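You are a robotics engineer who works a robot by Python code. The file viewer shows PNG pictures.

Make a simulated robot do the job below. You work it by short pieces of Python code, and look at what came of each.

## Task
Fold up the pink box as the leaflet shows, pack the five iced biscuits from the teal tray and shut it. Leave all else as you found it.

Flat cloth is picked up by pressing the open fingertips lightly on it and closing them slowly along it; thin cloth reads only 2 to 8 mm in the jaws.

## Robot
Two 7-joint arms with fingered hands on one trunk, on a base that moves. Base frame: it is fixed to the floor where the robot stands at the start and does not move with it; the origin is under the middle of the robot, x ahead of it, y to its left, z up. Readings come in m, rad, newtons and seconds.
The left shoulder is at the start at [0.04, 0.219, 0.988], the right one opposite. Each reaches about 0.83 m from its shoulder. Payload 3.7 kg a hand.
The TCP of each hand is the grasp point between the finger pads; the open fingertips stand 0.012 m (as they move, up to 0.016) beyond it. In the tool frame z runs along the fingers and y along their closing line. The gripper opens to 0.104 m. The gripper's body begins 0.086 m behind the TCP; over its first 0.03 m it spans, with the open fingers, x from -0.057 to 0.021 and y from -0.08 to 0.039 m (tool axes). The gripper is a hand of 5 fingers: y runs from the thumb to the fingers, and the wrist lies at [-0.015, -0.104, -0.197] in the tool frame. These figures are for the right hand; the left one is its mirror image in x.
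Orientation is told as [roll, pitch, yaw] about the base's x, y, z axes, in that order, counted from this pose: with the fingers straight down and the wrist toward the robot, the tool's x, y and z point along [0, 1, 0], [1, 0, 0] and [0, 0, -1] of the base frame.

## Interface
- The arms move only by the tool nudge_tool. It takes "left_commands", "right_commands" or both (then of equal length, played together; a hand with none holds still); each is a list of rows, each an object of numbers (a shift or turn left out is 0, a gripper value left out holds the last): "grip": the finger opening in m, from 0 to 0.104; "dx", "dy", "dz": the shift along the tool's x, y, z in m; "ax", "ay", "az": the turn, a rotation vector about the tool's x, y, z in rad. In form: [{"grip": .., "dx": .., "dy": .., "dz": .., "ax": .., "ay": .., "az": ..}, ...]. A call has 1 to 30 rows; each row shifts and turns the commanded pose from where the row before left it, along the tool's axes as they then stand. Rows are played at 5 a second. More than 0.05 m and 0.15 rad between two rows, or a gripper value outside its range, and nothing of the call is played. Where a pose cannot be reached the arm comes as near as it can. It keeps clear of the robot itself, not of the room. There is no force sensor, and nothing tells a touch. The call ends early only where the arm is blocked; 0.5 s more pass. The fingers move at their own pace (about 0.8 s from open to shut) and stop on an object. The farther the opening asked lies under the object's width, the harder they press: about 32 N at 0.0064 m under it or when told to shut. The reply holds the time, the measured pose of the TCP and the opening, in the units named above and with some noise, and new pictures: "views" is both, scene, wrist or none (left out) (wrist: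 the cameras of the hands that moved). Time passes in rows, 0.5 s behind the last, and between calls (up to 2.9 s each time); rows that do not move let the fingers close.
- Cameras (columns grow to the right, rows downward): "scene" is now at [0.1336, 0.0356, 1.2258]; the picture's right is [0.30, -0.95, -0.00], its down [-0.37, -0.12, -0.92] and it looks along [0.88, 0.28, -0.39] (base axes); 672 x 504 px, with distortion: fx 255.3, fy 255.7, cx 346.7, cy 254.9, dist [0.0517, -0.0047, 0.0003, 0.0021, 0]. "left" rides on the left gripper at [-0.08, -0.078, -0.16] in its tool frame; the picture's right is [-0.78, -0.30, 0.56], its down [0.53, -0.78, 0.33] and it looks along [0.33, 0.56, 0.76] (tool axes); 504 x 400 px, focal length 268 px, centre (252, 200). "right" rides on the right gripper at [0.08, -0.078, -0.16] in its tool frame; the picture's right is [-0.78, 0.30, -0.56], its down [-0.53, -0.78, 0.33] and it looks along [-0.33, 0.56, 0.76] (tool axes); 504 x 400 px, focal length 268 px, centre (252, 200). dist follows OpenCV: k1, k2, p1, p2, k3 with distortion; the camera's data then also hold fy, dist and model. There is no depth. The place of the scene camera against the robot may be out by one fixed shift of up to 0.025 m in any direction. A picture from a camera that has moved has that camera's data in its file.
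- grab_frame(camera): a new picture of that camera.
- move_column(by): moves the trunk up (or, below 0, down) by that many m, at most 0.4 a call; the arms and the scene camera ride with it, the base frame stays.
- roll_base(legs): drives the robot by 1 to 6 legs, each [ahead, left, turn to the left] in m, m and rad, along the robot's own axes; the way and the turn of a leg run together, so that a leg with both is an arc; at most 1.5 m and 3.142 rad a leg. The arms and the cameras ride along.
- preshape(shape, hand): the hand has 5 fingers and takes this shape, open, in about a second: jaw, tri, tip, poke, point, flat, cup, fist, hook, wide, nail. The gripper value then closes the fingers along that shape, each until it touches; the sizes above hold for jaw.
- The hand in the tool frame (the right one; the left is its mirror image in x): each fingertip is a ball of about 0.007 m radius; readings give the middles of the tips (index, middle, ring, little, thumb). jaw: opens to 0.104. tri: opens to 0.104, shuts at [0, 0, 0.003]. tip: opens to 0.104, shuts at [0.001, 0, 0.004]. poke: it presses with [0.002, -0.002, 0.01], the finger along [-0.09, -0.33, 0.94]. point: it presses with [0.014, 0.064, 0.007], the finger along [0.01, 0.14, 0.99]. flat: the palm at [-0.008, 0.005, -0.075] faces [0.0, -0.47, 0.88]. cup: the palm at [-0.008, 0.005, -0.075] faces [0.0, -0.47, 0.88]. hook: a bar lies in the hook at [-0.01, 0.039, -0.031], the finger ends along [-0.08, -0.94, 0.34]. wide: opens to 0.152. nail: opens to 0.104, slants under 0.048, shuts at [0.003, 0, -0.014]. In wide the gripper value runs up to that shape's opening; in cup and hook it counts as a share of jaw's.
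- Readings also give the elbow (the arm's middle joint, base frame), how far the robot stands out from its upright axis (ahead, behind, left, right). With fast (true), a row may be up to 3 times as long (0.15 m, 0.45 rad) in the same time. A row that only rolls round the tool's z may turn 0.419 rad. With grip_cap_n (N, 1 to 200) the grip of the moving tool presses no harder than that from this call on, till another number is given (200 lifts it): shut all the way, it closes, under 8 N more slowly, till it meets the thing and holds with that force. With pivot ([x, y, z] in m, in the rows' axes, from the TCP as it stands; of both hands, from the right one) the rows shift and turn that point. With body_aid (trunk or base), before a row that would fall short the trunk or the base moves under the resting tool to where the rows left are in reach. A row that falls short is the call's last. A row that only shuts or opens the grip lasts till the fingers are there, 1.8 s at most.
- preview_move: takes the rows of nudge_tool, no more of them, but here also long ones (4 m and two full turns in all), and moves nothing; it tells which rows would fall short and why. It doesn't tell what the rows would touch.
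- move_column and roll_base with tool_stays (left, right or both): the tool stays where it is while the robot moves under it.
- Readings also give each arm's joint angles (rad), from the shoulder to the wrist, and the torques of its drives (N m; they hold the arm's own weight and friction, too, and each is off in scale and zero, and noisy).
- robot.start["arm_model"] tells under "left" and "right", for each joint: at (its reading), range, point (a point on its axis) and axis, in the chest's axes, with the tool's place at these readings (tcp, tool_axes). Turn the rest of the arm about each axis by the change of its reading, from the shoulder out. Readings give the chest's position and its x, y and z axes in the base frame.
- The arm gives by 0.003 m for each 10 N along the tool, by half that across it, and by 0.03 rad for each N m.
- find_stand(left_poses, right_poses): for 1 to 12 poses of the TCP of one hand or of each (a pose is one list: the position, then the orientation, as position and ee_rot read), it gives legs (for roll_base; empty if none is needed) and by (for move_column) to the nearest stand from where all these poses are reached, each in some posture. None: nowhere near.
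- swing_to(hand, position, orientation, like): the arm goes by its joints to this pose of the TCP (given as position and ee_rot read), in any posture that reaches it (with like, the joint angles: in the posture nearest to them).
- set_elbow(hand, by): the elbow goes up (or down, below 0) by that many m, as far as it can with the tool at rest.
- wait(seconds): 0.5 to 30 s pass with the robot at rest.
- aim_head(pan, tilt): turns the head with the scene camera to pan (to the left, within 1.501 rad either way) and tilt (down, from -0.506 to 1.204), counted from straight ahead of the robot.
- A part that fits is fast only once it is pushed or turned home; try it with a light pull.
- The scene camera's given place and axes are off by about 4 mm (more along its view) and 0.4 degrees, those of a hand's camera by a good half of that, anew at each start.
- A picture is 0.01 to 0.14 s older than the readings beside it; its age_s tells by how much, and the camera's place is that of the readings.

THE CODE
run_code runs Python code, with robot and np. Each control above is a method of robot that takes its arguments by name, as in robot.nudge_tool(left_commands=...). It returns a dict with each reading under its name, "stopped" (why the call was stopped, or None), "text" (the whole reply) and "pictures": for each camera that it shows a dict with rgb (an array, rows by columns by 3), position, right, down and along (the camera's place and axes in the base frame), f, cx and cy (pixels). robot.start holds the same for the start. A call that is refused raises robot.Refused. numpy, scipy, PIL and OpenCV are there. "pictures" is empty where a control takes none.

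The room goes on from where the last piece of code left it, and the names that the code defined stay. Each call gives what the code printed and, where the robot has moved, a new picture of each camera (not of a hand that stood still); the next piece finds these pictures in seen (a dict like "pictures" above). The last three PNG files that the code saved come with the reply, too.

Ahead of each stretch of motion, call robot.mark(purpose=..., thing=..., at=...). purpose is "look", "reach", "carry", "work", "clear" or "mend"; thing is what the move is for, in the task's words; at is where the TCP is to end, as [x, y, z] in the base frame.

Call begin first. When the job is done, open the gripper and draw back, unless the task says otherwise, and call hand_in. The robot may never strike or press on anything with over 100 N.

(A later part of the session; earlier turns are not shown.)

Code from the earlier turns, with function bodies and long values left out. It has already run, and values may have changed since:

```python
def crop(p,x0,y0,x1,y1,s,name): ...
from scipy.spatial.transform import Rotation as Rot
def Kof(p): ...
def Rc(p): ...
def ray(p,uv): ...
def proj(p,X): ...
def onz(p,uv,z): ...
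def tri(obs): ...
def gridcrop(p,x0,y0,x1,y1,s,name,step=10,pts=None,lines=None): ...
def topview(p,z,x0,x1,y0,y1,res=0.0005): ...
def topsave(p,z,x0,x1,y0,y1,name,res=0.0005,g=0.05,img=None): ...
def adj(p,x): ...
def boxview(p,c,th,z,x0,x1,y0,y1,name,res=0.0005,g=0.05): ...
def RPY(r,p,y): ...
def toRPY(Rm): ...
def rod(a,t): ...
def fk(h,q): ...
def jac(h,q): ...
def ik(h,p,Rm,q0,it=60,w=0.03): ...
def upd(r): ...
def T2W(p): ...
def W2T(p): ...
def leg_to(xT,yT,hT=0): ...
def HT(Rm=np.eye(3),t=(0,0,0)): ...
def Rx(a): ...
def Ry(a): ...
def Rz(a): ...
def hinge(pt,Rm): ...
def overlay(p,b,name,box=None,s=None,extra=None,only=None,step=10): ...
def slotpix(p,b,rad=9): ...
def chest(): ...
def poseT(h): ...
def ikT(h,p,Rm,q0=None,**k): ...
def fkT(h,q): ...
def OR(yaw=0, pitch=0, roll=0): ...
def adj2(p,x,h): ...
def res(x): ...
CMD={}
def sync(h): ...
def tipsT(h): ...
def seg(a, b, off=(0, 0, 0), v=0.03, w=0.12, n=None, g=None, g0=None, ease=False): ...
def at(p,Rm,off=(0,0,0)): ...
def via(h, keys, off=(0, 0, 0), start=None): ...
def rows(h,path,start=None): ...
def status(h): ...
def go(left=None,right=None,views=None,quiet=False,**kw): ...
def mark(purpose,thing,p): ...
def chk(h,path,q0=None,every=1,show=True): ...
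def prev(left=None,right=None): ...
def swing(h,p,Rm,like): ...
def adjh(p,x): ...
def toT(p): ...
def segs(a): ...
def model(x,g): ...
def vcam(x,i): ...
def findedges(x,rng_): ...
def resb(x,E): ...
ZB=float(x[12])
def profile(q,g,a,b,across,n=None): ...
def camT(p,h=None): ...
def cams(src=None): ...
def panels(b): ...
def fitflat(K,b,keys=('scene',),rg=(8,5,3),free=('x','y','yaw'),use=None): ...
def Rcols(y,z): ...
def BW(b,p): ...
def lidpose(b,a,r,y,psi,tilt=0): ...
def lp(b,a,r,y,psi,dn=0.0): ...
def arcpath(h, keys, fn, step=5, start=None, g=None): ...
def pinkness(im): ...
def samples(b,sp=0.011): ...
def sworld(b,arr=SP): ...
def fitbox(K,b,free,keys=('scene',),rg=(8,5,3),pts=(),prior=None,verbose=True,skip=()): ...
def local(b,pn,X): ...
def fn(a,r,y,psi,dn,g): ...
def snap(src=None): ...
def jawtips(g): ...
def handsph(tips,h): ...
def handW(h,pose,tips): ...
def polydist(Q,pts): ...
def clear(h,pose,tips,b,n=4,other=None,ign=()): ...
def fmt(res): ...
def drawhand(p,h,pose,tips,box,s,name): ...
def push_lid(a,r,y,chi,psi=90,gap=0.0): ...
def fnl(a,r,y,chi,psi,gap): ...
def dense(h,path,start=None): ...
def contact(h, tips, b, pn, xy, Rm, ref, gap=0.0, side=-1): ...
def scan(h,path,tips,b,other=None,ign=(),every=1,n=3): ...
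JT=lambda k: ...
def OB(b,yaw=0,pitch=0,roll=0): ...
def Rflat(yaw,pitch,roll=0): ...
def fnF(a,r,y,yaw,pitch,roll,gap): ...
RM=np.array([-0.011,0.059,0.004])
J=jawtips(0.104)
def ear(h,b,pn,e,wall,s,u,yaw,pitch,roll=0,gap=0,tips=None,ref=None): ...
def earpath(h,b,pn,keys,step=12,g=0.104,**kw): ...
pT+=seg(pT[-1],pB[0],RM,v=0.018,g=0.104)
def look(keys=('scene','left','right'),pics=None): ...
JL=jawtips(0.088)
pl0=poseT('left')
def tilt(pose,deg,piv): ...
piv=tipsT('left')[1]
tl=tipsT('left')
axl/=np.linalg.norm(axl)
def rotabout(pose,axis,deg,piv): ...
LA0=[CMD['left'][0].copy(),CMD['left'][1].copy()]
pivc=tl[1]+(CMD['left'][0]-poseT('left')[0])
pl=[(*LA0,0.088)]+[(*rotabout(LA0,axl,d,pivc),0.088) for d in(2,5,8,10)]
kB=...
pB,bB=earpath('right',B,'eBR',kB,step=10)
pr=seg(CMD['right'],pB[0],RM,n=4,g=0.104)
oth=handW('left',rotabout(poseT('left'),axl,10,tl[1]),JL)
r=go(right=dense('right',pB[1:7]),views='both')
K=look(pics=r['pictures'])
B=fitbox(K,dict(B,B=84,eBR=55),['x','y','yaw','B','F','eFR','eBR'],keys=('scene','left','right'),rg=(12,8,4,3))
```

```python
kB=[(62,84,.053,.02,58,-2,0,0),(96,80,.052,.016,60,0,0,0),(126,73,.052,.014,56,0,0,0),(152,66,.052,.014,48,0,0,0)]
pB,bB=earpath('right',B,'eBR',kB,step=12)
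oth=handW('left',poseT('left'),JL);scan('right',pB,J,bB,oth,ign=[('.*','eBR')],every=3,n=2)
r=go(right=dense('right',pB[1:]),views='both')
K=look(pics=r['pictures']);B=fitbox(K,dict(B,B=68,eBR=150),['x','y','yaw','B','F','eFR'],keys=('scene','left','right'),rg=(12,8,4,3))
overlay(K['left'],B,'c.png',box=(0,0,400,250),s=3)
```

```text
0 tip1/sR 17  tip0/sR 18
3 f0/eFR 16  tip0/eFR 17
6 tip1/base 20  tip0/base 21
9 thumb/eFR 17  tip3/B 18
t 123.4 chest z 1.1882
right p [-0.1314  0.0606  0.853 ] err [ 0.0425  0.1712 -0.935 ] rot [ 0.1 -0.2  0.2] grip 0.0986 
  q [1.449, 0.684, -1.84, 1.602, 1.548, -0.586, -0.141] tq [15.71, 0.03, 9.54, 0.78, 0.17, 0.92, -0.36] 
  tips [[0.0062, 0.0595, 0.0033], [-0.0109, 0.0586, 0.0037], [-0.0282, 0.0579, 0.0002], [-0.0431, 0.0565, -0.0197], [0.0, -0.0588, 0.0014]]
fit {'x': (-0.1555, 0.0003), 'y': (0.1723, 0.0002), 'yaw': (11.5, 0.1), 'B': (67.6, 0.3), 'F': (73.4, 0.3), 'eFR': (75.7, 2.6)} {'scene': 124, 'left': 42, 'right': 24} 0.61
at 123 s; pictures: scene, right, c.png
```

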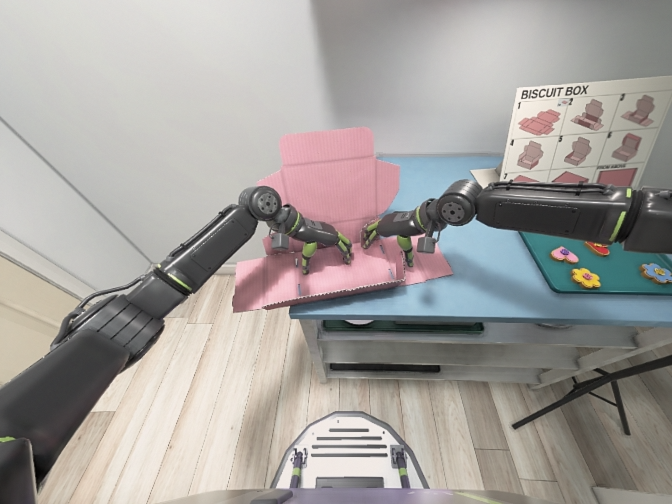

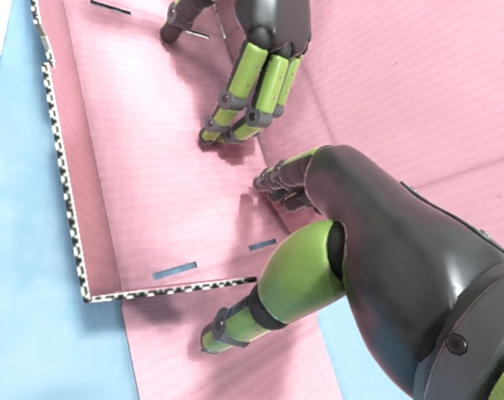

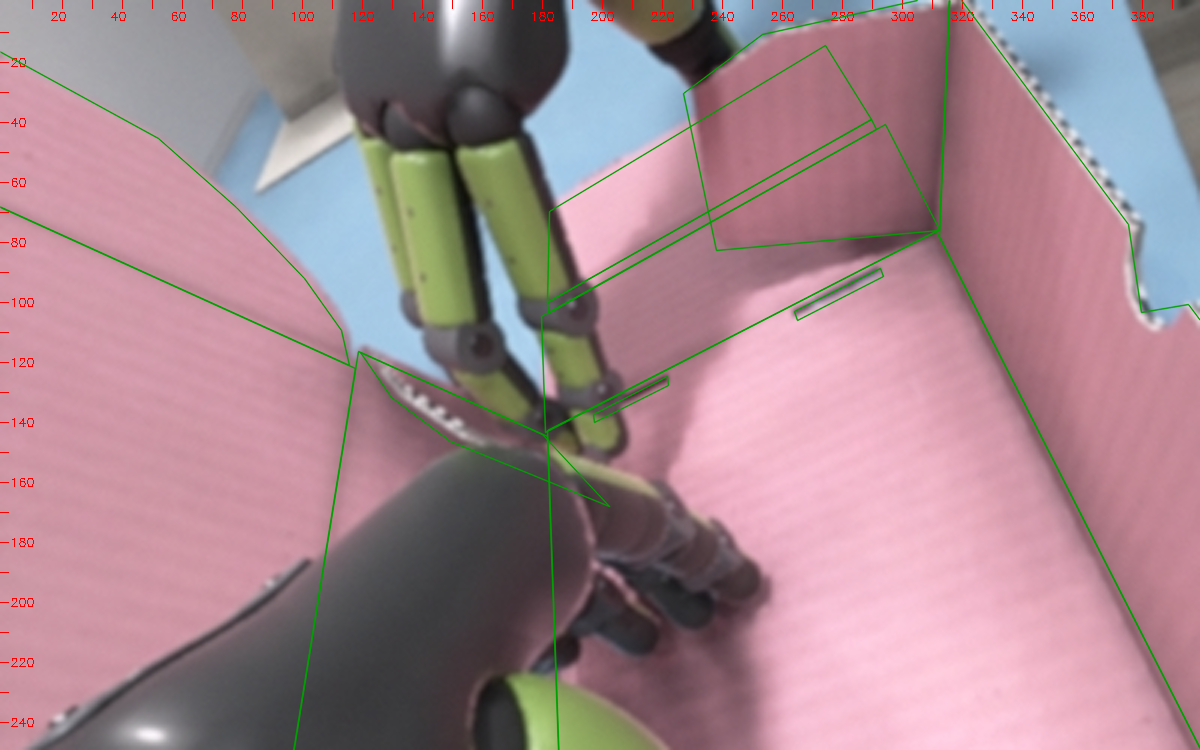

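```python
LMo=RM*[-1,1,1];B.update(eBR=78,eFR=76,B=68,F=73)
Rra=OB(B,86,0);pra=BW(B,(0.004,-0.040,0.0))
pr=via('right',[(BW(B,(0.022,-0.085,0.055)),OB(B,58,0),dict(g=.104,v=.022)),(BW(B,(0.008,-0.075,0.098)),OB(B,72,0),dict(g=.104,v=.022))],RM)
pr+=via('right',[(pra+Rz(B['yaw'])@[0,-0.005,0.09],Rra,dict(g=.088,g0=.104)),(pra+[0,0,0.016],Rra,dict(g=.088,v=.026)),(pra+[0,0,-0.003],Rra,dict(g=.088,n=3))],start=pr[-1])
kF=[(0,73,.052,.03,-50,0,0,.006),(24,80,.052,.026,-56,0,0,0),(60,82,.052,.02,-70,0,0,0),(96,80,.052,.017,-85,0,0,0),(128,78,.05,.015,-98,0,0,0),(154,74,.052,.015,-108,0,0,0)]
pF,bF=earpath('left',B,'eFL',kF)
pl=via('left',[(BW(B,(0.015,-0.003,0.022)),OB(B,-84,0),dict(g=.088,n=2)),(BW(B,(-0.005,0.10,0.045)),OB(B,-78,0),dict(g=.104,g0=.088,v=.035)),(BW(B,(-0.05,0.19,0.08)),OB(B,-66,0),dict(g=.104,v=.035)),(BW(B,(-0.122,0.205,0.065)),OB(B,-54,0),dict(g=.104,v=.03))],LMo)
pl+=seg(pl[-1],pF[0],LMo,v=0.018,g=.104)
print(len(pl),len(pr))
for i in range(max(len(pl),len(pr))):
    a,c_=pl[min(i,len(pl)-1)],pr[min(i,len(pr)-1)]
    print(i,fmt(clear('left',a,JT(a),B,2,handW('right',c_,JT(c_)))),'|',fmt(clear('right',c_,JT(c_),B,2)))
oth=handW('right',(pra+[0,0,0.011],Rra),jawtips(.088));scan('left',pF,J,bF,oth,ign=[('.*','eFL')],every=3,n=2)
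chk('left',pl+pF,every=5);chk('right',pr,every=5)
```

```text
17 14
0 tip1/base 1  tip1/table 2 | f3/eBR 10  tip3/eBR 16
1 tip1/base 15  tip0/base 16 | f3/eBR 16  tip3/eBR 18
2 tip1/base 21  tip0/base 22 | tip3/eBR 28  f3/eBR 30
3 tip1/base 26  tip0/base 27 | tip3/eBR 41  tip2/eBR 42
4 tip1/base 32  tip0/base 33 | tip4/eFR 51  tip2/eBR 52
5 tip1/base 38  tip0/base 39 | tip4/eFR 25  thumb/eFR 34
6 tip1/sL 47  tip1/base 47 | tip4/eFR 18  thumb/eFR 28
7 tip0/eFL 43  f0/eFL 45 | tip4/eBR 40  tip4/eFR 41
8 tip0/eFL 35  f0/eFL 38 | tip4/eBR 36  tip4/eFR 37
9 tip0/eFL 31  f0/eFL 39 | tip1/base 30  tip0/base 31
10 tip0/eFL 16  tip1/eFL 24 | tip1/base 5  tip0/base 6
11 tip1/eFL 16  tip0/eFL 20 | tip1/base -1  tip0/base -0
12 tip2/eFL 28  tip1/eFL 29 | tip1/base -8  tip0/base -7
13 tip2/eFL 17  tip1/eFL 24 | tip4/table -8  tip2/base -5
14 tip2/eFL 12  f2/eFL 15 | tip4/table -8  tip2/base -5
15 tip3/eFL 6  f2/eFL 13 | tip4/table -8  tip2/base -5
16 tip3/eFL 6  f3/eFL 7 | tip4/table -8  tip2/base -5
0 tip2/sL 33  tip1/table 37
3 tip1/sL 19  tip0/sL 20
6 tip1/sL 19  tip0/sL 20
9 tip1/base 19  tip1/sL 19
12 tip1/base 19  tip0/base 20
14 tip0/F 18  tip1/base 19
0 [-0.16   0.22   0.835] [ 0.78  0.48 -0.86  1.5   1.27 -1.22 -0.56] err 0.000 0.00 mg 0.78 [-0.4   0.51  0.99]
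5 [-0.214  0.319  0.872] [ 0.67  0.88 -0.79  1.9   1.33 -1.14 -0.44] err 0.000 0.00 mg 0.62 [-0.47  0.61  1.03]
10 [-0.313  0.387  0.902] [ 0.36  1.42 -0.66  2.33  1.28 -0.81 -0.04] err 0.000 0.00 mg 0.18 [-0.57  0.68  1.14]
15 [-0.366  0.351  0.855] [ 0.15  1.35 -0.77  2.51  0.61 -0.84  0.55] err 0.003 0.01 mg 0.00 [-0.58  0.68  1.11]
20 [-0.299  0.363  0.853] [ 0.41  1.24 -0.82  2.25  1.06 -0.83  0.05] err 0.000 0.00 mg 0.26 [-0.55  0.67  1.09]
25 [-0.234  0.341  0.853] [ 0.68  0.98 -0.89  1.88  1.48 -1.06 -0.65] err 0.000 0.00 mg 0.63 [-0.48  0.63  1.05]
30 [-0.216  0.308  0.852] [ 0.83  0.8  -0.98  1.68  1.61 -1.25 -0.99] err 0.000 0.00 mg 0.75 [-0.43  0.59  1.04]
31 [-0.216  0.301  0.852] [ 0.85  0.77 -1.    1.66  1.63 -1.28 -1.03] err 0.000 0.00 mg 0.73 [-0.42  0.58  1.04]
0 [-0.14   0.051  0.868] [ 1.41  0.73 -1.74  1.61  1.63 -0.68 -0.32] err 0.000 0.00 mg 0.83 [-0.36 -0.26  1.14]
5 [-0.148  0.072  0.921] [ 1.32  0.64 -1.42  1.49  1.82 -1.08 -0.81] err 0.000 0.00 mg 0.93 [-0.35 -0.24  1.13]
10 [-0.144  0.134  0.839] [ 1.14  0.39 -1.34  1.22  1.72 -1.11 -1.04] err 0.000 0.00 mg 0.79 [-0.33 -0.17  1.07]
13 [-0.144  0.134  0.82 ] [ 1.08  0.36 -1.29  1.18  1.68 -1.12 -1.07] err 0.000 0.00 mg 0.77 [-0.33 -0.16  1.05]
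at 123 s; pictures: none, as the robot has not moved
```

```python
pr=via('right',[(BW(B,(0.022,-0.085,0.055)),OB(B,58,0),dict(g=.104,v=.022)),(BW(B,(0.008,-0.075,0.098)),OB(B,72,0),dict(g=.104,v=.022))],RM)
pr+=via('right',[(pra+Rz(B['yaw'])@[0,-0.005,0.09],Rra,dict(g=.088,g0=.104)),(pra+[0,0,0.018],Rra,dict(g=.088,v=.026)),(pra+[0,0,0.002],Rra,dict(g=.088,n=3))],start=pr[-1])
kF=[(0,73,.05,.028,-70,0,0,.006),(24,80,.052,.026,-70,0,0,0),(60,82,.052,.02,-76,0,0,0),(96,80,.052,.017,-86,0,0,0),(128,78,.05,.015,-98,0,0,0),(154,74,.052,.015,-108,0,0,0)]
pF,bF=earpath('left',B,'eFL',kF)
pl=via('left',[(BW(B,(0.015,-0.003,0.022)),OB(B,-84,0),dict(g=.088,n=2)),(BW(B,(-0.005,0.10,0.045)),OB(B,-80,0),dict(g=.104,g0=.088,v=.035)),(BW(B,(-0.05,0.19,0.08)),OB(B,-76,0),dict(g=.104,v=.035)),(BW(B,(-0.128,0.205,0.065)),OB(B,-72,0),dict(g=.104,v=.03))],LMo)
pl+=seg(pl[-1],pF[0],LMo,v=0.018,g=.104)
scan('left',pl[-6:],J,B,n=2);q=chk('left',pl+pF[:3],every=4)
t=robot.preview_move(left_commands=rows('left',dense('left',pl+pF[:6])))['text'];print(t[:200])
if t.startswith('every'):
    mark('reach','pink box: front left ear',pF[0][0])
    r=go(left=dense('left',pl),right=dense('right',pr),views='both');print(tipsT('right'))
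    K=look(pics=r['pictures']);B=fitbox(K,B,['x','y','yaw','B','F','eFR','eBR'],keys=('scene','left','right'),rg=(8,4,3))
    overlay(K['scene'],B,'a.png')
```

```text
0 tip1/eFL 18  tip2/eFL 22
1 tip2/eFL 26  tip1/eFL 34
2 tip2/eFL 16  f2/eFL 23
3 tip3/eFL 10  tip2/eFL 15
4 tip3/eFL 3  f3/eFL 7
5 f3/eFL 6  tip3/eFL 8
0 [-0.16   0.22   0.835] [ 0.78  0.48 -0.86  1.5   1.27 -1.22 -0.56] err 0.000 0.00 mg 0.78 [-0.4   0.51  0.99]
4 [-0.201  0.297  0.866] [ 0.71  0.79 -0.82  1.83  1.32 -1.17 -0.49] err 0.000 0.00 mg 0.69 [-0.45  0.59  1.02]
8 [-0.261  0.378  0.898] [ 0.56  1.16 -0.7   2.07  1.51 -1.06 -0.49] err 0.000 0.00 mg 0.45 [-0.52  0.66  1.08]
12 [-0.36   0.394  0.892] [ 0.26  1.59 -0.71  2.39  1.44 -0.63 -0.32] err 0.000 0.00 mg 0.12 [-0.59  0.69  1.19]
16 [-0.36   0.354  0.838] [ 0.21  1.33 -0.78  2.36  1.04 -0.73 -0.08] err 0.000 0.00 mg 0.15 [-0.58  0.68  1.1 ]
19 [-0.318  0.373  0.851] [ 0.32  1.3  -0.75  2.24  1.26 -0.79 -0.25] err 0.000 0.00 mg 0.27 [-0.56  0.67  1.1 ]
every row is in reach
left fingertips at the last pose, as now bent (base frame): [[0.454, 0.372, 0.85], [0.466, 0.381, 0.851], [0.481, 0.392, 0.854], [0.492, 0.402, 0.87], [0.393, 0.457, 0.852]]
t 128.1 chest z 1.1897
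left p [-0.3624  0.3558  0.8416] err [-2.6948  1.7368  3.1685] rot [-0.3 -0.  -0.5] grip 0.0994 
  q [0.052, 1.292, -0.593, 2.375, 1.066, -0.782, -0.131] tq [4.32, 9.91, 4.53, 2.54, 0.04, 0.7, 0.39] 
  tips [[-0.0058, 0.0573, 0.0034], [0.0112, 0.0583, 0.0032], [0.0271, 0.0602, -0.0006], [0.0437, 0.0557, -0.0193], [0.0004, -0.0602, 0.0005]]
right p [-0.1439  0.1357  0.8341] err [-0.1886  1.8079  9.4834] rot [ 1.1 -0.4 -0. ] grip 0.0887 
  q [1.297, 0.401, -1.642, 1.22, 1.997, -0.93, -1.121] tq [9.04, -0.41, 2.32, -0.63, -1.21, 0.7, -0.49] 
  tips [[0.0064, 0.051, 0.0034], [-0.0109, 0.0495, 0.0035], [-0.0266, 0.0515, -0.0004], [-0.0431, 0.0514, -0.0155], [0.0002, -0.0503, 0.0037]]
[[-0.1568  0.1855  0.8316]
 [-0.1394  0.1863  0.8316]
 [-0.1241  0.1902  0.8357]
 [-0.1079  0.1919  0.851 ]
 [-0.1375  0.0859  0.8295]]
fit {'x': (-0.156, 0.0003), 'y': (0.1733, 0.0003), 'yaw': (11.6, 0.1), 'B': (65.5, 0.3), 'F': (74.0, 0.3), 'eFR': (75.6, 1.8), 'eBR': (76.1, 1.2)} {'scene': 132, 'left': 32, 'right': 38} 0.56
at 128 s; pictures: scene, right, left, a.png
```

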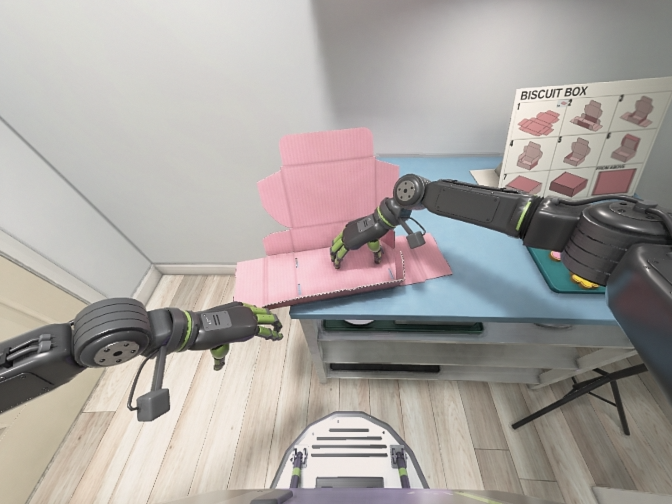

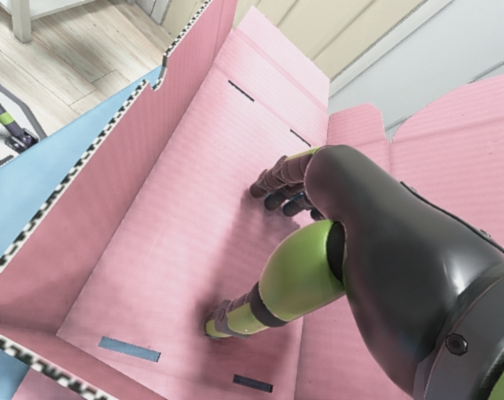

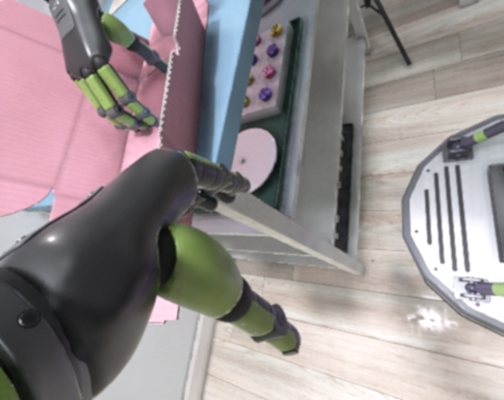

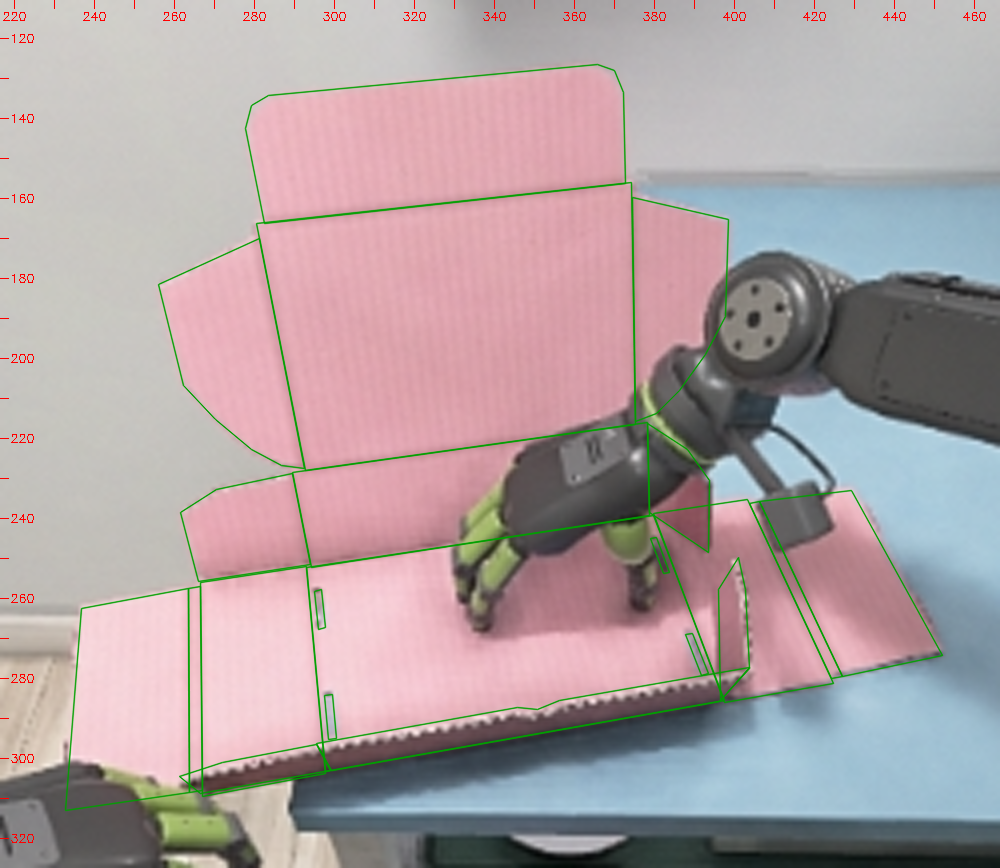

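```python
Rra2=Rra@Rx(1.6)
print((Rra2@np.array([0,0.05,0]))[2])
if (Rra2@np.array([0,0.05,0]))[2]>0:Rra2=Rra@Rx(-1.6)
pF,bF=earpath('left',B,'eFL',kF)
mark('work','pink box: front left ear',pF[-1][0])
r=go(left=dense('left',pF[1:6]),right=[(CMD['right'][0],Rra2,0.088)],views='wrist');print(tipsT('right'))
K=look(pics=r['pictures']);B=fitbox(K,dict(B,F=84,eFL=55),['x','y','yaw','B','F','eFL'],keys=('scene','left','right'),rg=(10,8,4,3))
overlay(K['right'],B,'a.png',box=(100,0,400,200),s=4)
```

```text
-0.001396081936178444
t 129.6 chest z 1.1874
left p [-0.2648  0.3661  0.8535] err [-1.2195  0.4663  1.8091] rot [-0.4  0.4  0.1] grip 0.0994 
  q [0.394, 1.061, -0.625, 2.042, 1.37, -1.049, -0.487] tq [7.62, 8.34, 5.85, 1.86, 0.29, 0.81, 0.46] 
  tips [[-0.0058, 0.0573, 0.0034], [0.0112, 0.0583, 0.0032], [0.0265, 0.0585, 0.0001], [0.0425, 0.0579, -0.0201], [0.0004, -0.0602, 0.0005]]
right p [-0.1422  0.1359  0.8331] err [1.5086 2.0064 8.4834] rot [ 2.3 -0.6  0.2] grip 0.0858 
  q [1.3, 0.4, -1.649, 1.225, 1.984, -0.927, -1.114] tq [8.76, -1.24, 2.09, -0.17, -1.29, 0.5, -0.4] 
  tips [[0.0064, 0.051, 0.0034], [-0.0114, 0.053, 0.0033], [-0.0266, 0.0515, -0.0004], [-0.0431, 0.0514, -0.0155], [0.0003, -0.0515, 0.003]]
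[[-0.1552  0.1856  0.8301]
 [-0.1378  0.19    0.8305]
 [-0.1226  0.1905  0.8344]
 [-0.1065  0.1924  0.8498]
 [-0.1356  0.0848  0.8296]]
fit {'x': (-0.1565, 0.0002), 'y': (0.1729, 0.0003), 'yaw': (11.5, 0.1), 'B': (65.2, 0.3), 'F': (86.2, 0.2), 'eFL': (63.3, 3.3)} {'scene': 160, 'left': 61, 'right': 40} 0.46
at 130 s; pictures: scene, right, left, a.png
```

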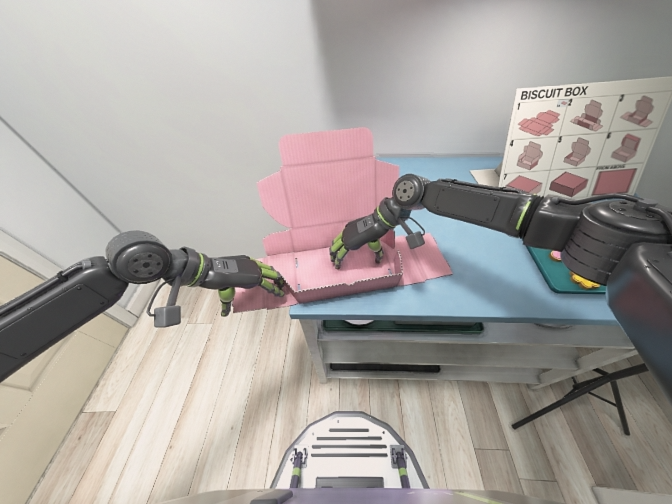

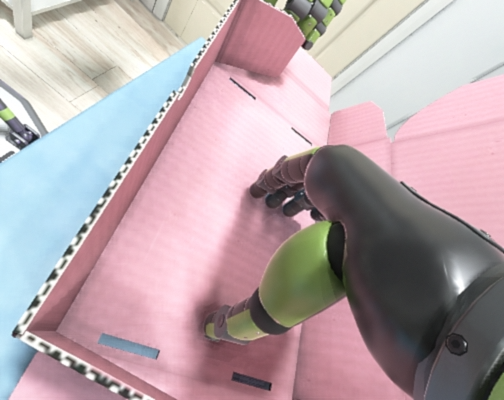

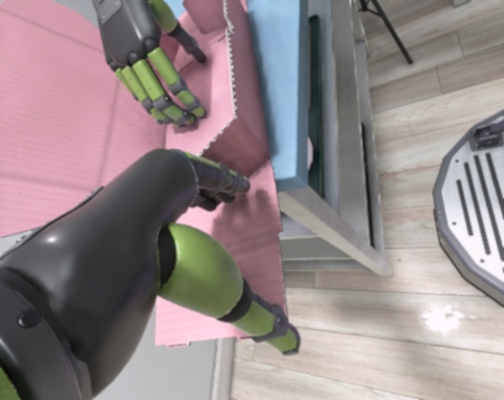

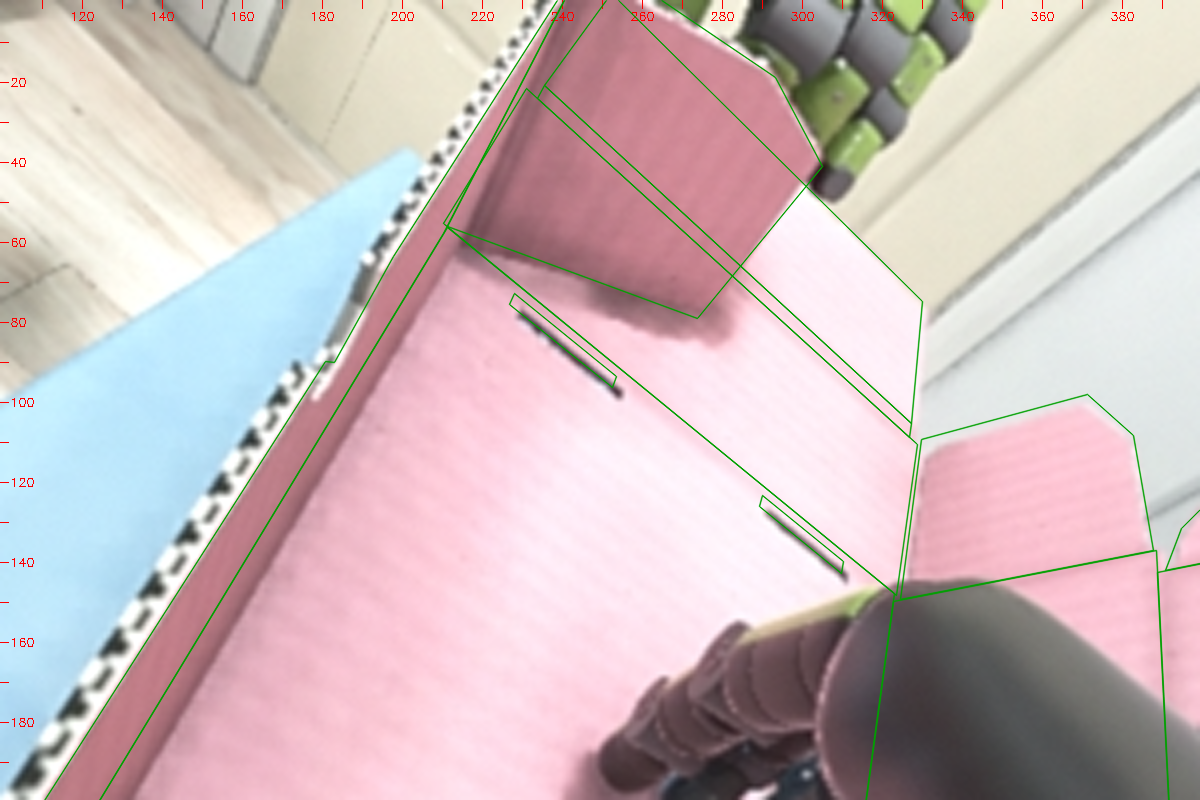

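```python
B.update(F=75,eFL=78)
kB=[(0,65,.056,.040,-72,0,0,.007),(6,84,.058,.028,-72,0,0,0),(30,90,.056,.02,-70,0,0,0),(62,86,.053,.018,-66,0,0,0),(96,80,.052,.016,-62,0,0,0),(126,73,.052,.014,-56,0,0,0),(153,66,.052,.014,-48,0,0,0)]
pB,bB=earpath('left',B,'eBL',kB)
p1,b1=ear('left',B,'eBL',0,75,.057,.034,-72,0,0,0.002);pB.insert(1,(*p1,.104));bB.insert(1,b1)
pT=via('left',[(BW(B,(0.002,0.088,0.036)),OB(B,-100,0),dict(g=.104,v=.025)),(BW(B,(0.03,0.14,0.055)),OB(B,-86,0),dict(g=.104,w=.14)),(BW(B,(0.07,0.208,0.06)),OB(B,-76,0),dict(g=.104,w=.14)),(BW(B,(0.135,0.208,0.045)),OB(B,-72,0),dict(g=.104))],LMo,start=pF[-1])
pT+=seg(pT[-1],pB[0],LMo,v=0.018,g=0.104)
oth=handW('right',poseT('right'),jawtips(.088))
print('T');scan('left',pT,J,B,oth,n=2);print('B');scan('left',pB,J,bB,oth,ign=[('.*','eBL')],every=2,n=2)
print([fmt(clear('left',k,J,b,1)) for k,b in zip(pB[::2],bB[::2])])
for k in pB[:6]:print(local(B,'base',k[0]+k[1]@LMo))
chk('left',pF[6:]+pT+pB,every=5)
```

```text
T
0 f0/eFL 17  tip1/base 24
1 f0/eFL 21  tip1/base 29
2 f0/eFL 15  tip0/eFL 20
3 tip0/eFL 14  f0/eFL 15
4 tip0/eFL 23  f0/eFL 26
5 tip3/eBL 29  tip2/eBL 33
6 tip2/eBL 22  tip3/eBL 28
7 tip2/eBL 23  tip1/eBL 29
8 tip1/eBL 14  tip2/eBL 19
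9 tip0/eBL 7  f0/eBL 16
10 tip0/eBL 16  f0/eBL 20
11 f0/eBL 12  tip0/eBL 15
12 f0/eBL 9  tip0/eBL 20
13 f0/eBL 6  tip0/eBL 24
B
0 tip4/iL 24  f1/dL 30
2 tip0/sL 21  tip0/rL 27
4 tip1/sL 13  tip0/sL 14
6 tip1/sL 13  tip0/sL 14
8 tip1/sL 15  tip0/sL 16
10 f0/eFL 15  tip0/eFL 18
12 tip1/base 20  tip0/base 21
14 tip1/base 21  tip3/B 22
16 thumb/eFL 16  tip3/B 17
['f0/eBL 6', 'f0/eBL 0', 'f0/eBL 0', 'tip0/eBL 0', 'tip0/eBL 0', 'tip0/eBL 0', 'tip0/eBL 0', 'tip2/eBL 0', 'tip2/eBL 0']
[[0.1365 0.173  0.0161]]
[[0.1226 0.174  0.0228]]
[[0.1049 0.178  0.0252]]
[[0.0877 0.1802 0.0234]]
[[0.0704 0.1782 0.02  ]]
[[0.0596 0.1747 0.0197]]
0 [-0.251  0.359  0.852] [ 0.46  1.   -0.66  1.97  1.39 -1.1  -0.56] err 0.000 0.00 mg 0.54 [-0.51  0.63  1.03]
5 [-0.221  0.323  0.852] [ 0.7   0.81 -0.81  1.74  1.52 -1.27 -0.89] err 0.000 0.00 mg 0.74 [-0.45  0.59  1.02]
10 [-0.185  0.318  0.863] [ 0.85  0.76 -0.92  1.58  1.59 -1.29 -0.97] err 0.000 0.00 mg 0.72 [-0.42  0.58  1.04]
15 [-0.171  0.416  0.885] [ 0.81  0.99 -0.84  1.62  1.64 -1.16 -0.8 ] err 0.000 0.00 mg 0.84 [-0.47  0.63  1.07]
20 [-0.102  0.438  0.862] [ 0.9   0.84 -0.86  1.28  1.59 -1.16 -0.88] err 0.000 0.00 mg 0.85 [-0.43  0.6   1.06]
25 [-0.128  0.414  0.852] [ 0.82  0.88 -0.87  1.44  1.55 -1.09 -0.76] err 0.000 0.00 mg 0.91 [-0.44  0.61  1.05]
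30 [-0.192  0.381  0.847] [ 0.69  1.01 -0.89  1.81  1.36 -0.95 -0.39] err 0.000 0.00 mg 0.70 [-0.49  0.63  1.06]
35 [-0.196  0.316  0.854] [ 0.71  0.89 -0.94  1.94  1.04 -1.01  0.05] err 0.000 0.00 mg 0.58 [-0.46  0.61  1.04]
39 [-0.177  0.284  0.854] [ 0.74  0.76 -0.97  1.92  0.83 -1.1   0.33] err 0.000 0.00 mg 0.59 [-0.44  0.58  1.02]
at 130 s; pictures: none, as the robot has not moved
```

```python
go(left=dense('left',pF[6:]),quiet=True)
mark('reach','pink box: back left ear',pB[0][0])
go(left=dense('left',pT),quiet=True)
mark('work','pink box: back left ear',pB[-1][0])
r=go(left=dense('left',pB[1:7]),views='wrist')
K=look(pics=r['pictures']);B=fitbox(K,dict(B,B=90,eBL=bB[6]['eBL']),['x','y','yaw','B','F','eFL','eBL'],keys=('scene','left','right'),rg=(10,8,4,3))
overlay(K['right'],B,'a.png',box=(100,0,450,200),s=3);print(bB[6]['eBL'])
```

```text
t 137.6 chest z 1.1887
left p [-0.1856  0.3919  0.8504] err [-1.7972  0.7814  3.8566] rot [-0.3 -0.  -0. ] grip 0.099 
  q [0.536, 0.934, -0.637, 1.775, 1.34, -1.089, -0.499] tq [9.92, 7.69, 5.67, 2.13, 0.59, 0.35, 0.3] 
  tips [[-0.0059, 0.0577, 0.0024], [0.0111, 0.0598, 0.0031], [0.0283, 0.0602, 0.0], [0.0425, 0.0579, -0.0201], [-0.0004, -0.0603, 0.0011]]
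fit {'x': (-0.1557, 0.0002), 'y': (0.1738, 0.0002), 'yaw': (11.6, 0.1), 'B': (89.8, 0.1), 'F': (74.7, 0.3), 'eFL': (80.8, 2.2), 'eBL': (55.9, 1.5)} {'scene': 120, 'left': 38, 'right': 32} 0.6
51.33333333333333
at 138 s; pictures: scene, left, a.png
```

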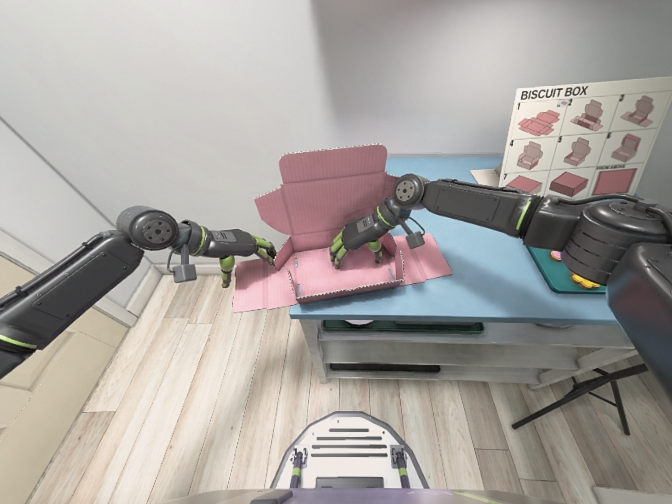

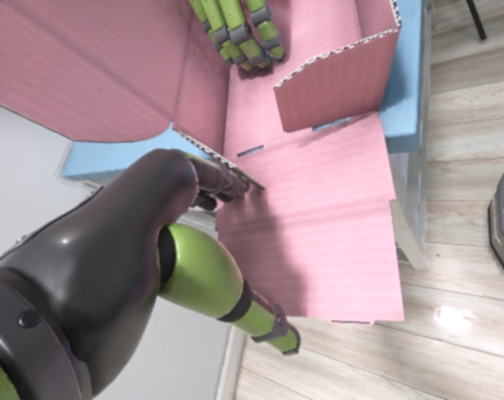

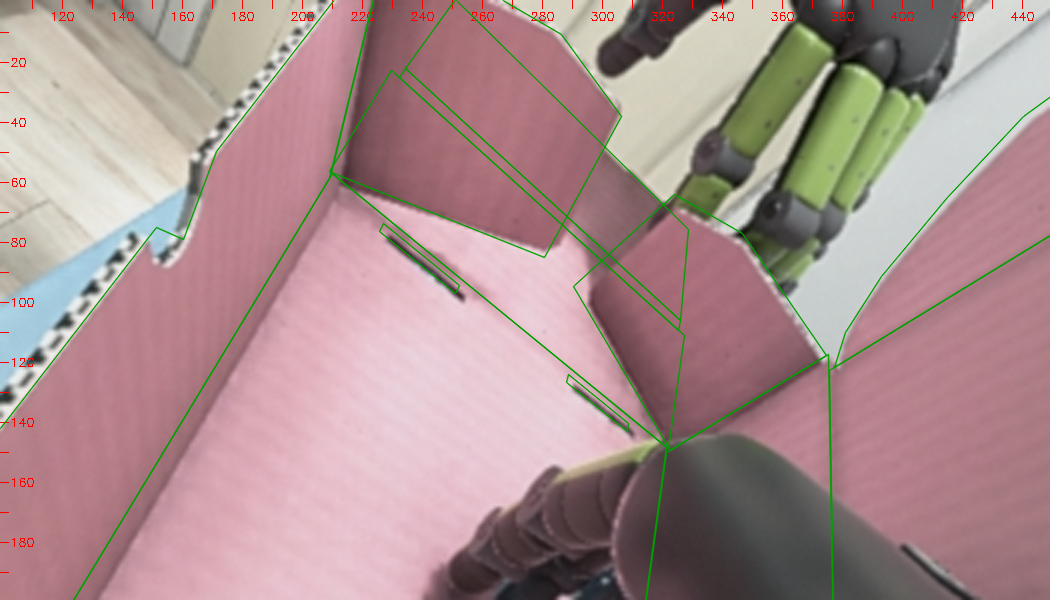

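```python
B.update(B=66,eBL=77,eFL=78,F=74.5)
def side(h,b,sig,rho,d,yaw,pitch,g,gap=0,x=0.003,split=0.5):
    n=h[0].upper();sg=1 if n=='L' else -1;bb=dict(b,**{'s'+n:sig,'r1'+n:rho*split,'r2'+n:rho*(1-split)})
    tp=jawtips(g);ref=tp[1]*[-sg,1,1]
    p,Rm=contact(h,tp,bb,'i'+n,(x,sg*(.1965+d)),OB(b,-sg*yaw,pitch),ref,gap)
    return (p,Rm,g),bb
def keypath(fn,keys,ns):
    keys=np.array(keys,float);P=[];Bs=[]
    for i,(a,c_,n) in enumerate(zip(keys[:-1],keys[1:],ns)):
        for j in range(0 if i==0 else 1,n+1):
            ps,bb=fn(*(a+(c_-a)*j/n));P.append(ps);Bs.append(bb)
    return P,Bs
fs=lambda *k:side('left',B,*k)
kS=[(0,0,.04,62,64,.104,.006),(25,0,.04,72,50,.104,0),(55,0,.04,84,30,.104,0),(90,0,.042,90,8,.104,0)]
pS,bS=keypath(fs,kS,[4,4,5])
pT=via('left',[(BW(B,(0.02,0.09,0.036)),OB(B,-56,0),dict(g=.104,v=.025)),(BW(B,(0.008,0.135,0.04)),OB(B,-62,4),dict(g=.104)),(BW(B,(0.003,0.24,0.036)),OB(B,-62,22),dict(g=.104,v=.036)),(BW(B,(0.0,0.29,0.012)),OB(B,-62,44),dict(g=.104,w=.14)),(BW(B,(0.0,0.278,-0.022)),OB(B,-62,60),dict(g=.104,w=.14))],LMo,start=pB[-1])
pT+=seg(pT[-1],pS[0],LMo,v=0.022,g=0.104)
scan('left',pT,J,B,oth,n=2);scan('left',pS,J,bS,oth,ign=[('tip[012]','iL')],every=2,n=3);chk('left',pB[7:]+pT+pS,every=4)
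```

```text
0 f3/eBL 6  tip3/eBL 14
1 f3/eBL 5  tip3/eBL 12
2 tip3/eBL -8  f3/eBL -4
3 f0/eFL 0  tip1/eBL 1
4 tip4/iL 13  tip0/eFL 22
5 tip1/iL 30  tip4/iL 31
6 tip1/iL 29  tip0/iL 30
7 tip1/iL 21  tip0/iL 22
8 tip0/iL 14  tip1/iL 15
9 tip0/iL 16  tip1/iL 22
10 tip0/iL 6  tip1/iL 13
11 tip0/iL 14  f0/iL 18
12 f1/iL 11  f0/iL 14
13 f1/iL 4  f2/iL 14
0 f1/iL 4  f2/iL 14  f0/iL 16
2 f1/iL 3  f2/iL 11  f0/iL 12
4 f1/iL 0  f0/iL 7  f2/iL 8
6 f1/iL 0  f0/iL 5  f2/iL 6
8 f1/iL 0  f0/iL 5  f2/iL 5
10 f1/iL 0  f2/iL 3  f0/iL 4
12 f1/iL 1  f2/iL 3  f0/iL 5
13 f1/iL 2  f2/iL 4  tip3/iL 6
0 [-0.192  0.381  0.847] [ 0.53  0.93 -0.66  1.81  1.29 -1.07 -0.43] err 0.000 0.00 mg 0.70 [-0.49  0.62  1.03]
4 [-0.2    0.328  0.853] [ 0.55  0.85 -0.73  1.94  1.06 -1.1  -0.1 ] err 0.000 0.00 mg 0.58 [-0.48  0.6   1.01]
8 [-0.182  0.291  0.854] [ 0.61  0.73 -0.8   1.93  0.84 -1.16  0.17] err 0.000 0.00 mg 0.58 [-0.46  0.57  1.  ]
12 [-0.213  0.323  0.863] [ 0.56  0.92 -0.78  2.02  1.05 -1.03 -0.01] err 0.000 0.00 mg 0.50 [-0.49  0.62  1.03]
16 [-0.245  0.446  0.84 ] [-0.13  1.27 -0.33  1.85  2.17 -0.5  -1.26] err 0.000 0.00 mg 0.66 [-0.6   0.67  1.09]
20 [-0.246  0.475  0.774] [-0.1   0.48  0.31  1.2   2.13 -1.34 -1.86] err 0.000 0.00 mg 0.67 [-0.62  0.52  0.91]
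24 [-0.227  0.422  0.739] [ 0.09  0.27  0.43  0.86  2.02 -1.57 -2.08] err 0.000 0.00 mg 0.44 [-0.56  0.46  0.89]
28 [-0.229  0.433  0.812] [ 0.01  0.42  0.33  1.32  1.92 -1.46 -1.65] err 0.000 0.00 mg 0.55 [-0.59  0.51  0.9 ]
32 [-0.219  0.415  0.885] [ 0.16  0.7   0.05  1.6   1.81 -1.41 -1.26] err 0.000 0.00 mg 0.60 [-0.55  0.58  0.95]
36 [-0.205  0.369  0.93 ] [ 0.51  0.84 -0.34  1.76  1.66 -1.39 -0.9 ] err 0.000 0.00 mg 0.62 [-0.49  0.6   1.01]
37 [-0.201  0.356  0.937] [ 0.62  0.83 -0.46  1.77  1.61 -1.41 -0.82] err 0.000 0.00 mg 0.60 [-0.47  0.6   1.02]
at 138 s; pictures: none, as the robot has not moved
```

```python
pT=via('left',[(BW(B,(0.022,0.085,0.055)),OB(B,-58,0),dict(g=.104,v=.022)),(BW(B,(0.006,0.10,0.098)),OB(B,-72,2),dict(g=.104,v=.025)),(BW(B,(0.003,0.20,0.088)),OB(B,-84,16),dict(g=.104,v=.036)),(BW(B,(0.0,0.288,0.022)),OB(B,-82,42),dict(g=.104,w=.14,v=.036)),(BW(B,(0.0,0.285,-0.024)),OB(B,-70,60),dict(g=.104,w=.14))],LMo,start=pB[-1])
pT+=seg(pT[-1],pS[0],LMo,v=0.022,g=0.104)
scan('left',pT,J,B,oth,n=2);chk('left',pB[7:]+pT,every=3)
t=robot.preview_move(left_commands=rows('left',dense('left',pB[7:]+pT)[:30]))['text'];print(t[:200])
```

```text
0 f3/eBL 12  tip3/eBL 18
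1 f3/eBL 17  tip3/eBL 19
2 tip3/eBL 21  f3/eBL 25
3 tip2/eBL 28  tip3/eBL 30
4 tip2/eBL 33  f2/eBL 41
5 tip2/eBL 18  tip0/eFL 22
6 tip0/eFL 32  tip2/eBL 34
7 tip0/eFL 61  tip2/eBL 63
8 tip1/iL 64  tip4/iL 65
9 tip1/iL 48  tip0/iL 49
10 tip1/iL 32  tip0/iL 32
11 tip0/iL 25  tip1/iL 26
12 tip0/iL 15  tip1/iL 17
13 tip0/iL 13  tip1/iL 16
14 tip0/iL 21  tip1/iL 24
15 f1/iL 17  f0/iL 18
16 f1/iL 11  f0/iL 16
17 f1/iL 4  f2/iL 14
0 [-0.192  0.381  0.847] [ 0.53  0.93 -0.66  1.81  1.29 -1.07 -0.43] err 0.000 0.00 mg 0.70 [-0.49  0.62  1.03]
3 [-0.202  0.341  0.852] [ 0.54  0.88 -0.71  1.92  1.12 -1.08 -0.19] err 0.000 0.00 mg 0.59 [-0.49  0.61  1.02]
6 [-0.191  0.305  0.854] [ 0.59  0.78 -0.77  1.93  0.95 -1.13  0.03] err 0.000 0.00 mg 0.58 [-0.47  0.59  1.  ]
9 [-0.177  0.284  0.854] [ 0.62  0.7  -0.81  1.92  0.79 -1.18  0.24] err 0.000 0.00 mg 0.59 [-0.45  0.57  0.99]
12 [-0.203  0.304  0.895] [ 0.69  0.86 -0.8   2.    1.12 -1.15 -0.03] err 0.000 0.00 mg 0.51 [-0.46  0.6   1.03]
15 [-0.213  0.354  0.914] [ 0.65  1.04 -0.71  1.93  1.55 -1.05 -0.53] err 0.000 0.00 mg 0.58 [-0.49  0.64  1.06]
18 [-0.226  0.442  0.875] [ 0.25  1.1  -0.39  1.61  2.12 -1.09 -1.36] err 0.000 0.00 mg 0.74 [-0.55  0.65  1.05]
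21 [-0.239  0.496  0.808] [ 0.14  0.77 -0.03  1.07  2.17 -1.52 -1.8 ] err 0.000 0.00 mg 0.48 [-0.56  0.59  0.97]
24 [-0.239  0.475  0.75 ] [ 0.19  0.49  0.23  0.66  2.13 -1.69 -2.09] err 0.000 0.00 mg 0.32 [-0.54  0.52  0.92]
27 [-0.227  0.422  0.739] [ 0.09  0.28  0.41  0.86  2.05 -1.56 -2.09] err 0.000 0.00 mg 0.45 [-0.56  0.47  0.89]
every row is in reach
left fingertips at the last pose, as now bent (base frame): [[0.466, 0.456, 0.792], [0.477, 0.47, 0.794], [0.485, 0.485, 0.795], [0.479, 0.508, 0.802], [0.427, 0.493, 0.687]]
at 138 s; pictures: scene
```

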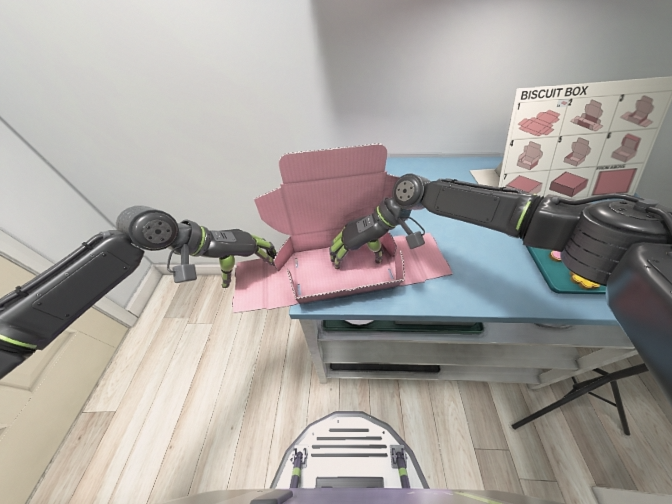

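```python
go(left=dense('left',pB[7:]),quiet=True)
mark('reach','pink box: left side wall',pS[0][0])
r=go(left=dense('left',pT),views='wrist')
K=look(pics=r['pictures']);B=fitbox(K,B,['x','y','yaw','B','F','eFL','eBL'],keys=('scene','right'),rg=(8,4,3))
overlay(K['right'],B,'a.png',box=(100,0,450,200),s=3);print(local(B,'iL',tipsT('left')))
```

```text
t 144.1 chest z 1.1885
left p [-0.2279  0.4223  0.7413] err [-0.5208  0.4637  2.4752] rot [-0.3  0.3  0. ] grip 0.0995 
  q [0.026, 0.454, 0.017, 0.892, 2.466, -1.396, -2.196] tq [5.77, 9.1, 2.6, 3.21, 1.01, -0.95, 0.37] 
  tips [[-0.0059, 0.0577, 0.0024], [0.0106, 0.0594, 0.0044], [0.027, 0.0593, -0.0003], [0.0425, 0.0579, -0.0201], [-0.0004, -0.0603, 0.0011]]
fit {'x': (-0.1554, 0.0003), 'y': (0.1733, 0.0003), 'yaw': (11.7, 0.1), 'B': (68.2, 0.3), 'F': (74.0, 0.3), 'eFL': (81.8, 2.3), 'eBL': (77.6, 1.2)} {'scene': 133, 'right': 35} 0.59
[[-0.0128  0.2317 -0.0304]
 [ 0.003   0.2372 -0.0299]
 [ 0.0155  0.2486 -0.028 ]
 [ 0.0206  0.2722 -0.0207]
 [-0.0332  0.2806 -0.136 ]]
at 144 s; pictures: scene, right, left, a.png
```

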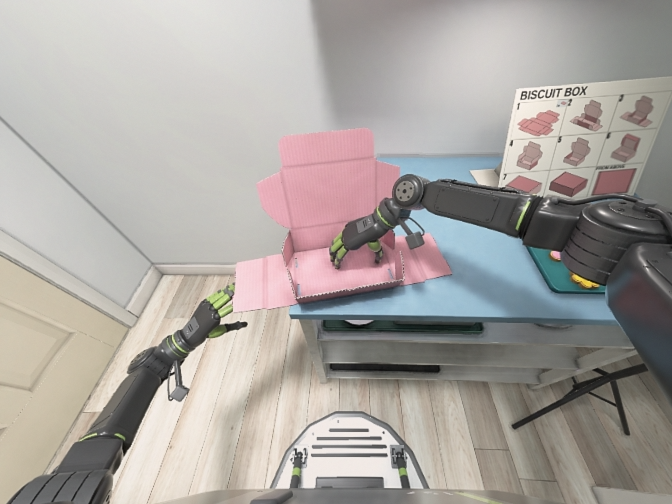

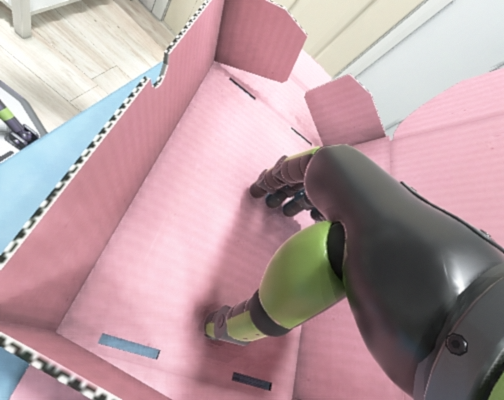

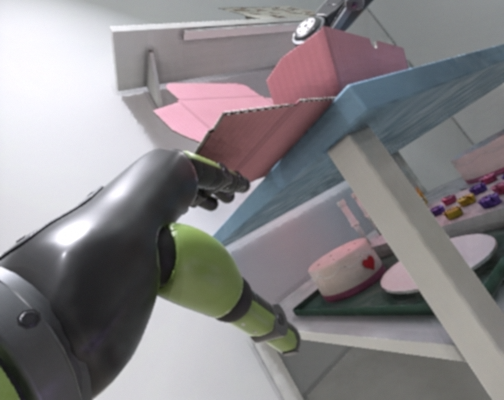

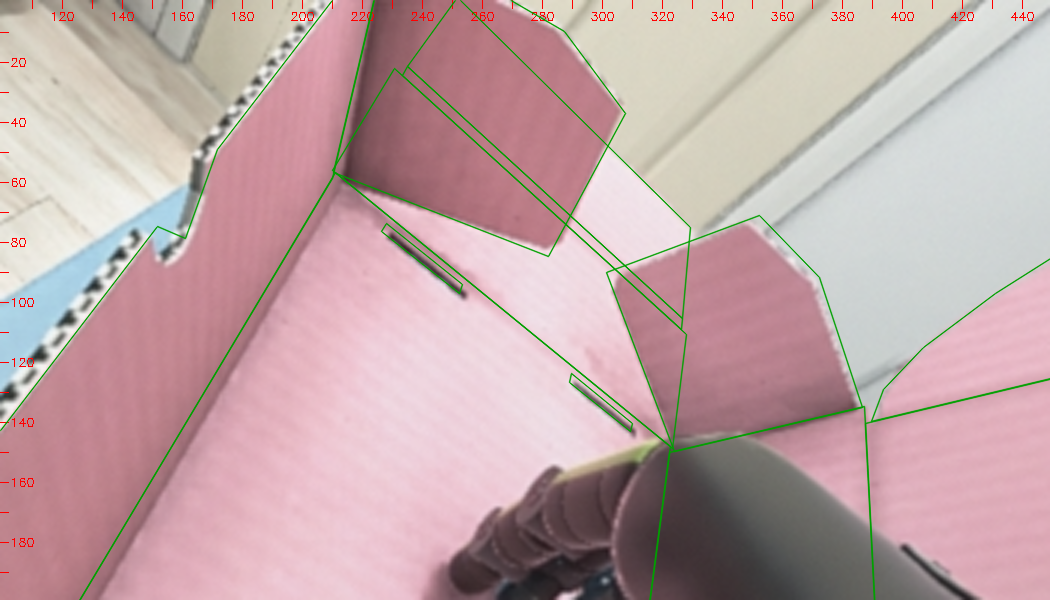

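```python
pS,bS=keypath(fs,kS,[4,4,5])
mark('work','pink box: left side wall',pS[-1][0])
r=go(left=dense('left',pS[1:]),views='wrist')
K=look(pics=r['pictures']);B=fitbox(K,dict(B,sL=85,r1L=3,r2L=3,eFL=88,eBL=88),['x','y','yaw','B','F','sL','r1L'],keys=('scene','right','left'),rg=(10,8,4,3))
overlay(K['right'],B,'a.png',box=(100,0,450,200),s=3);overlay(K['left'],B,'b.png',box=(0,0,504,400),s=2);print(local(B,'iL',tipsT('left')))
```

```text
t 147.2 chest z 1.1885
left p [-0.2023  0.3564  0.94  ] err [-1.0467  0.7013  3.1335] rot [ 0.   0.2 -0. ] grip 0.0995 
  q [0.684, 0.909, -0.576, 1.78, 1.684, -1.323, -0.819] tq [10.13, 7.28, 6.03, 2.13, 0.88, 0.62, 0.32] 
  tips [[-0.0059, 0.0577, 0.0024], [0.0108, 0.0598, 0.0036], [0.027, 0.0593, -0.0003], [0.0425, 0.0579, -0.0201], [-0.0004, -0.0603, 0.0011]]
fit {'x': (-0.1557, 0.0003), 'y': (0.174, 0.0003), 'yaw': (11.6, 0.1), 'B': (68.6, 0.2), 'F': (73.0, 0.3), 'sL': (86.7, 0.4), 'r1L': (10.2, 1.3)} {'scene': 140, 'right': 37, 'left': 99} 0.61
[[-0.0148  0.2412 -0.0154]
 [ 0.0019  0.2406 -0.013 ]
 [ 0.0181  0.2441 -0.0147]
 [ 0.0337  0.2624 -0.0221]
 [-0.0095  0.2062 -0.1281]]
at 147 s; pictures: scene, right, left, a.png, b.png
```

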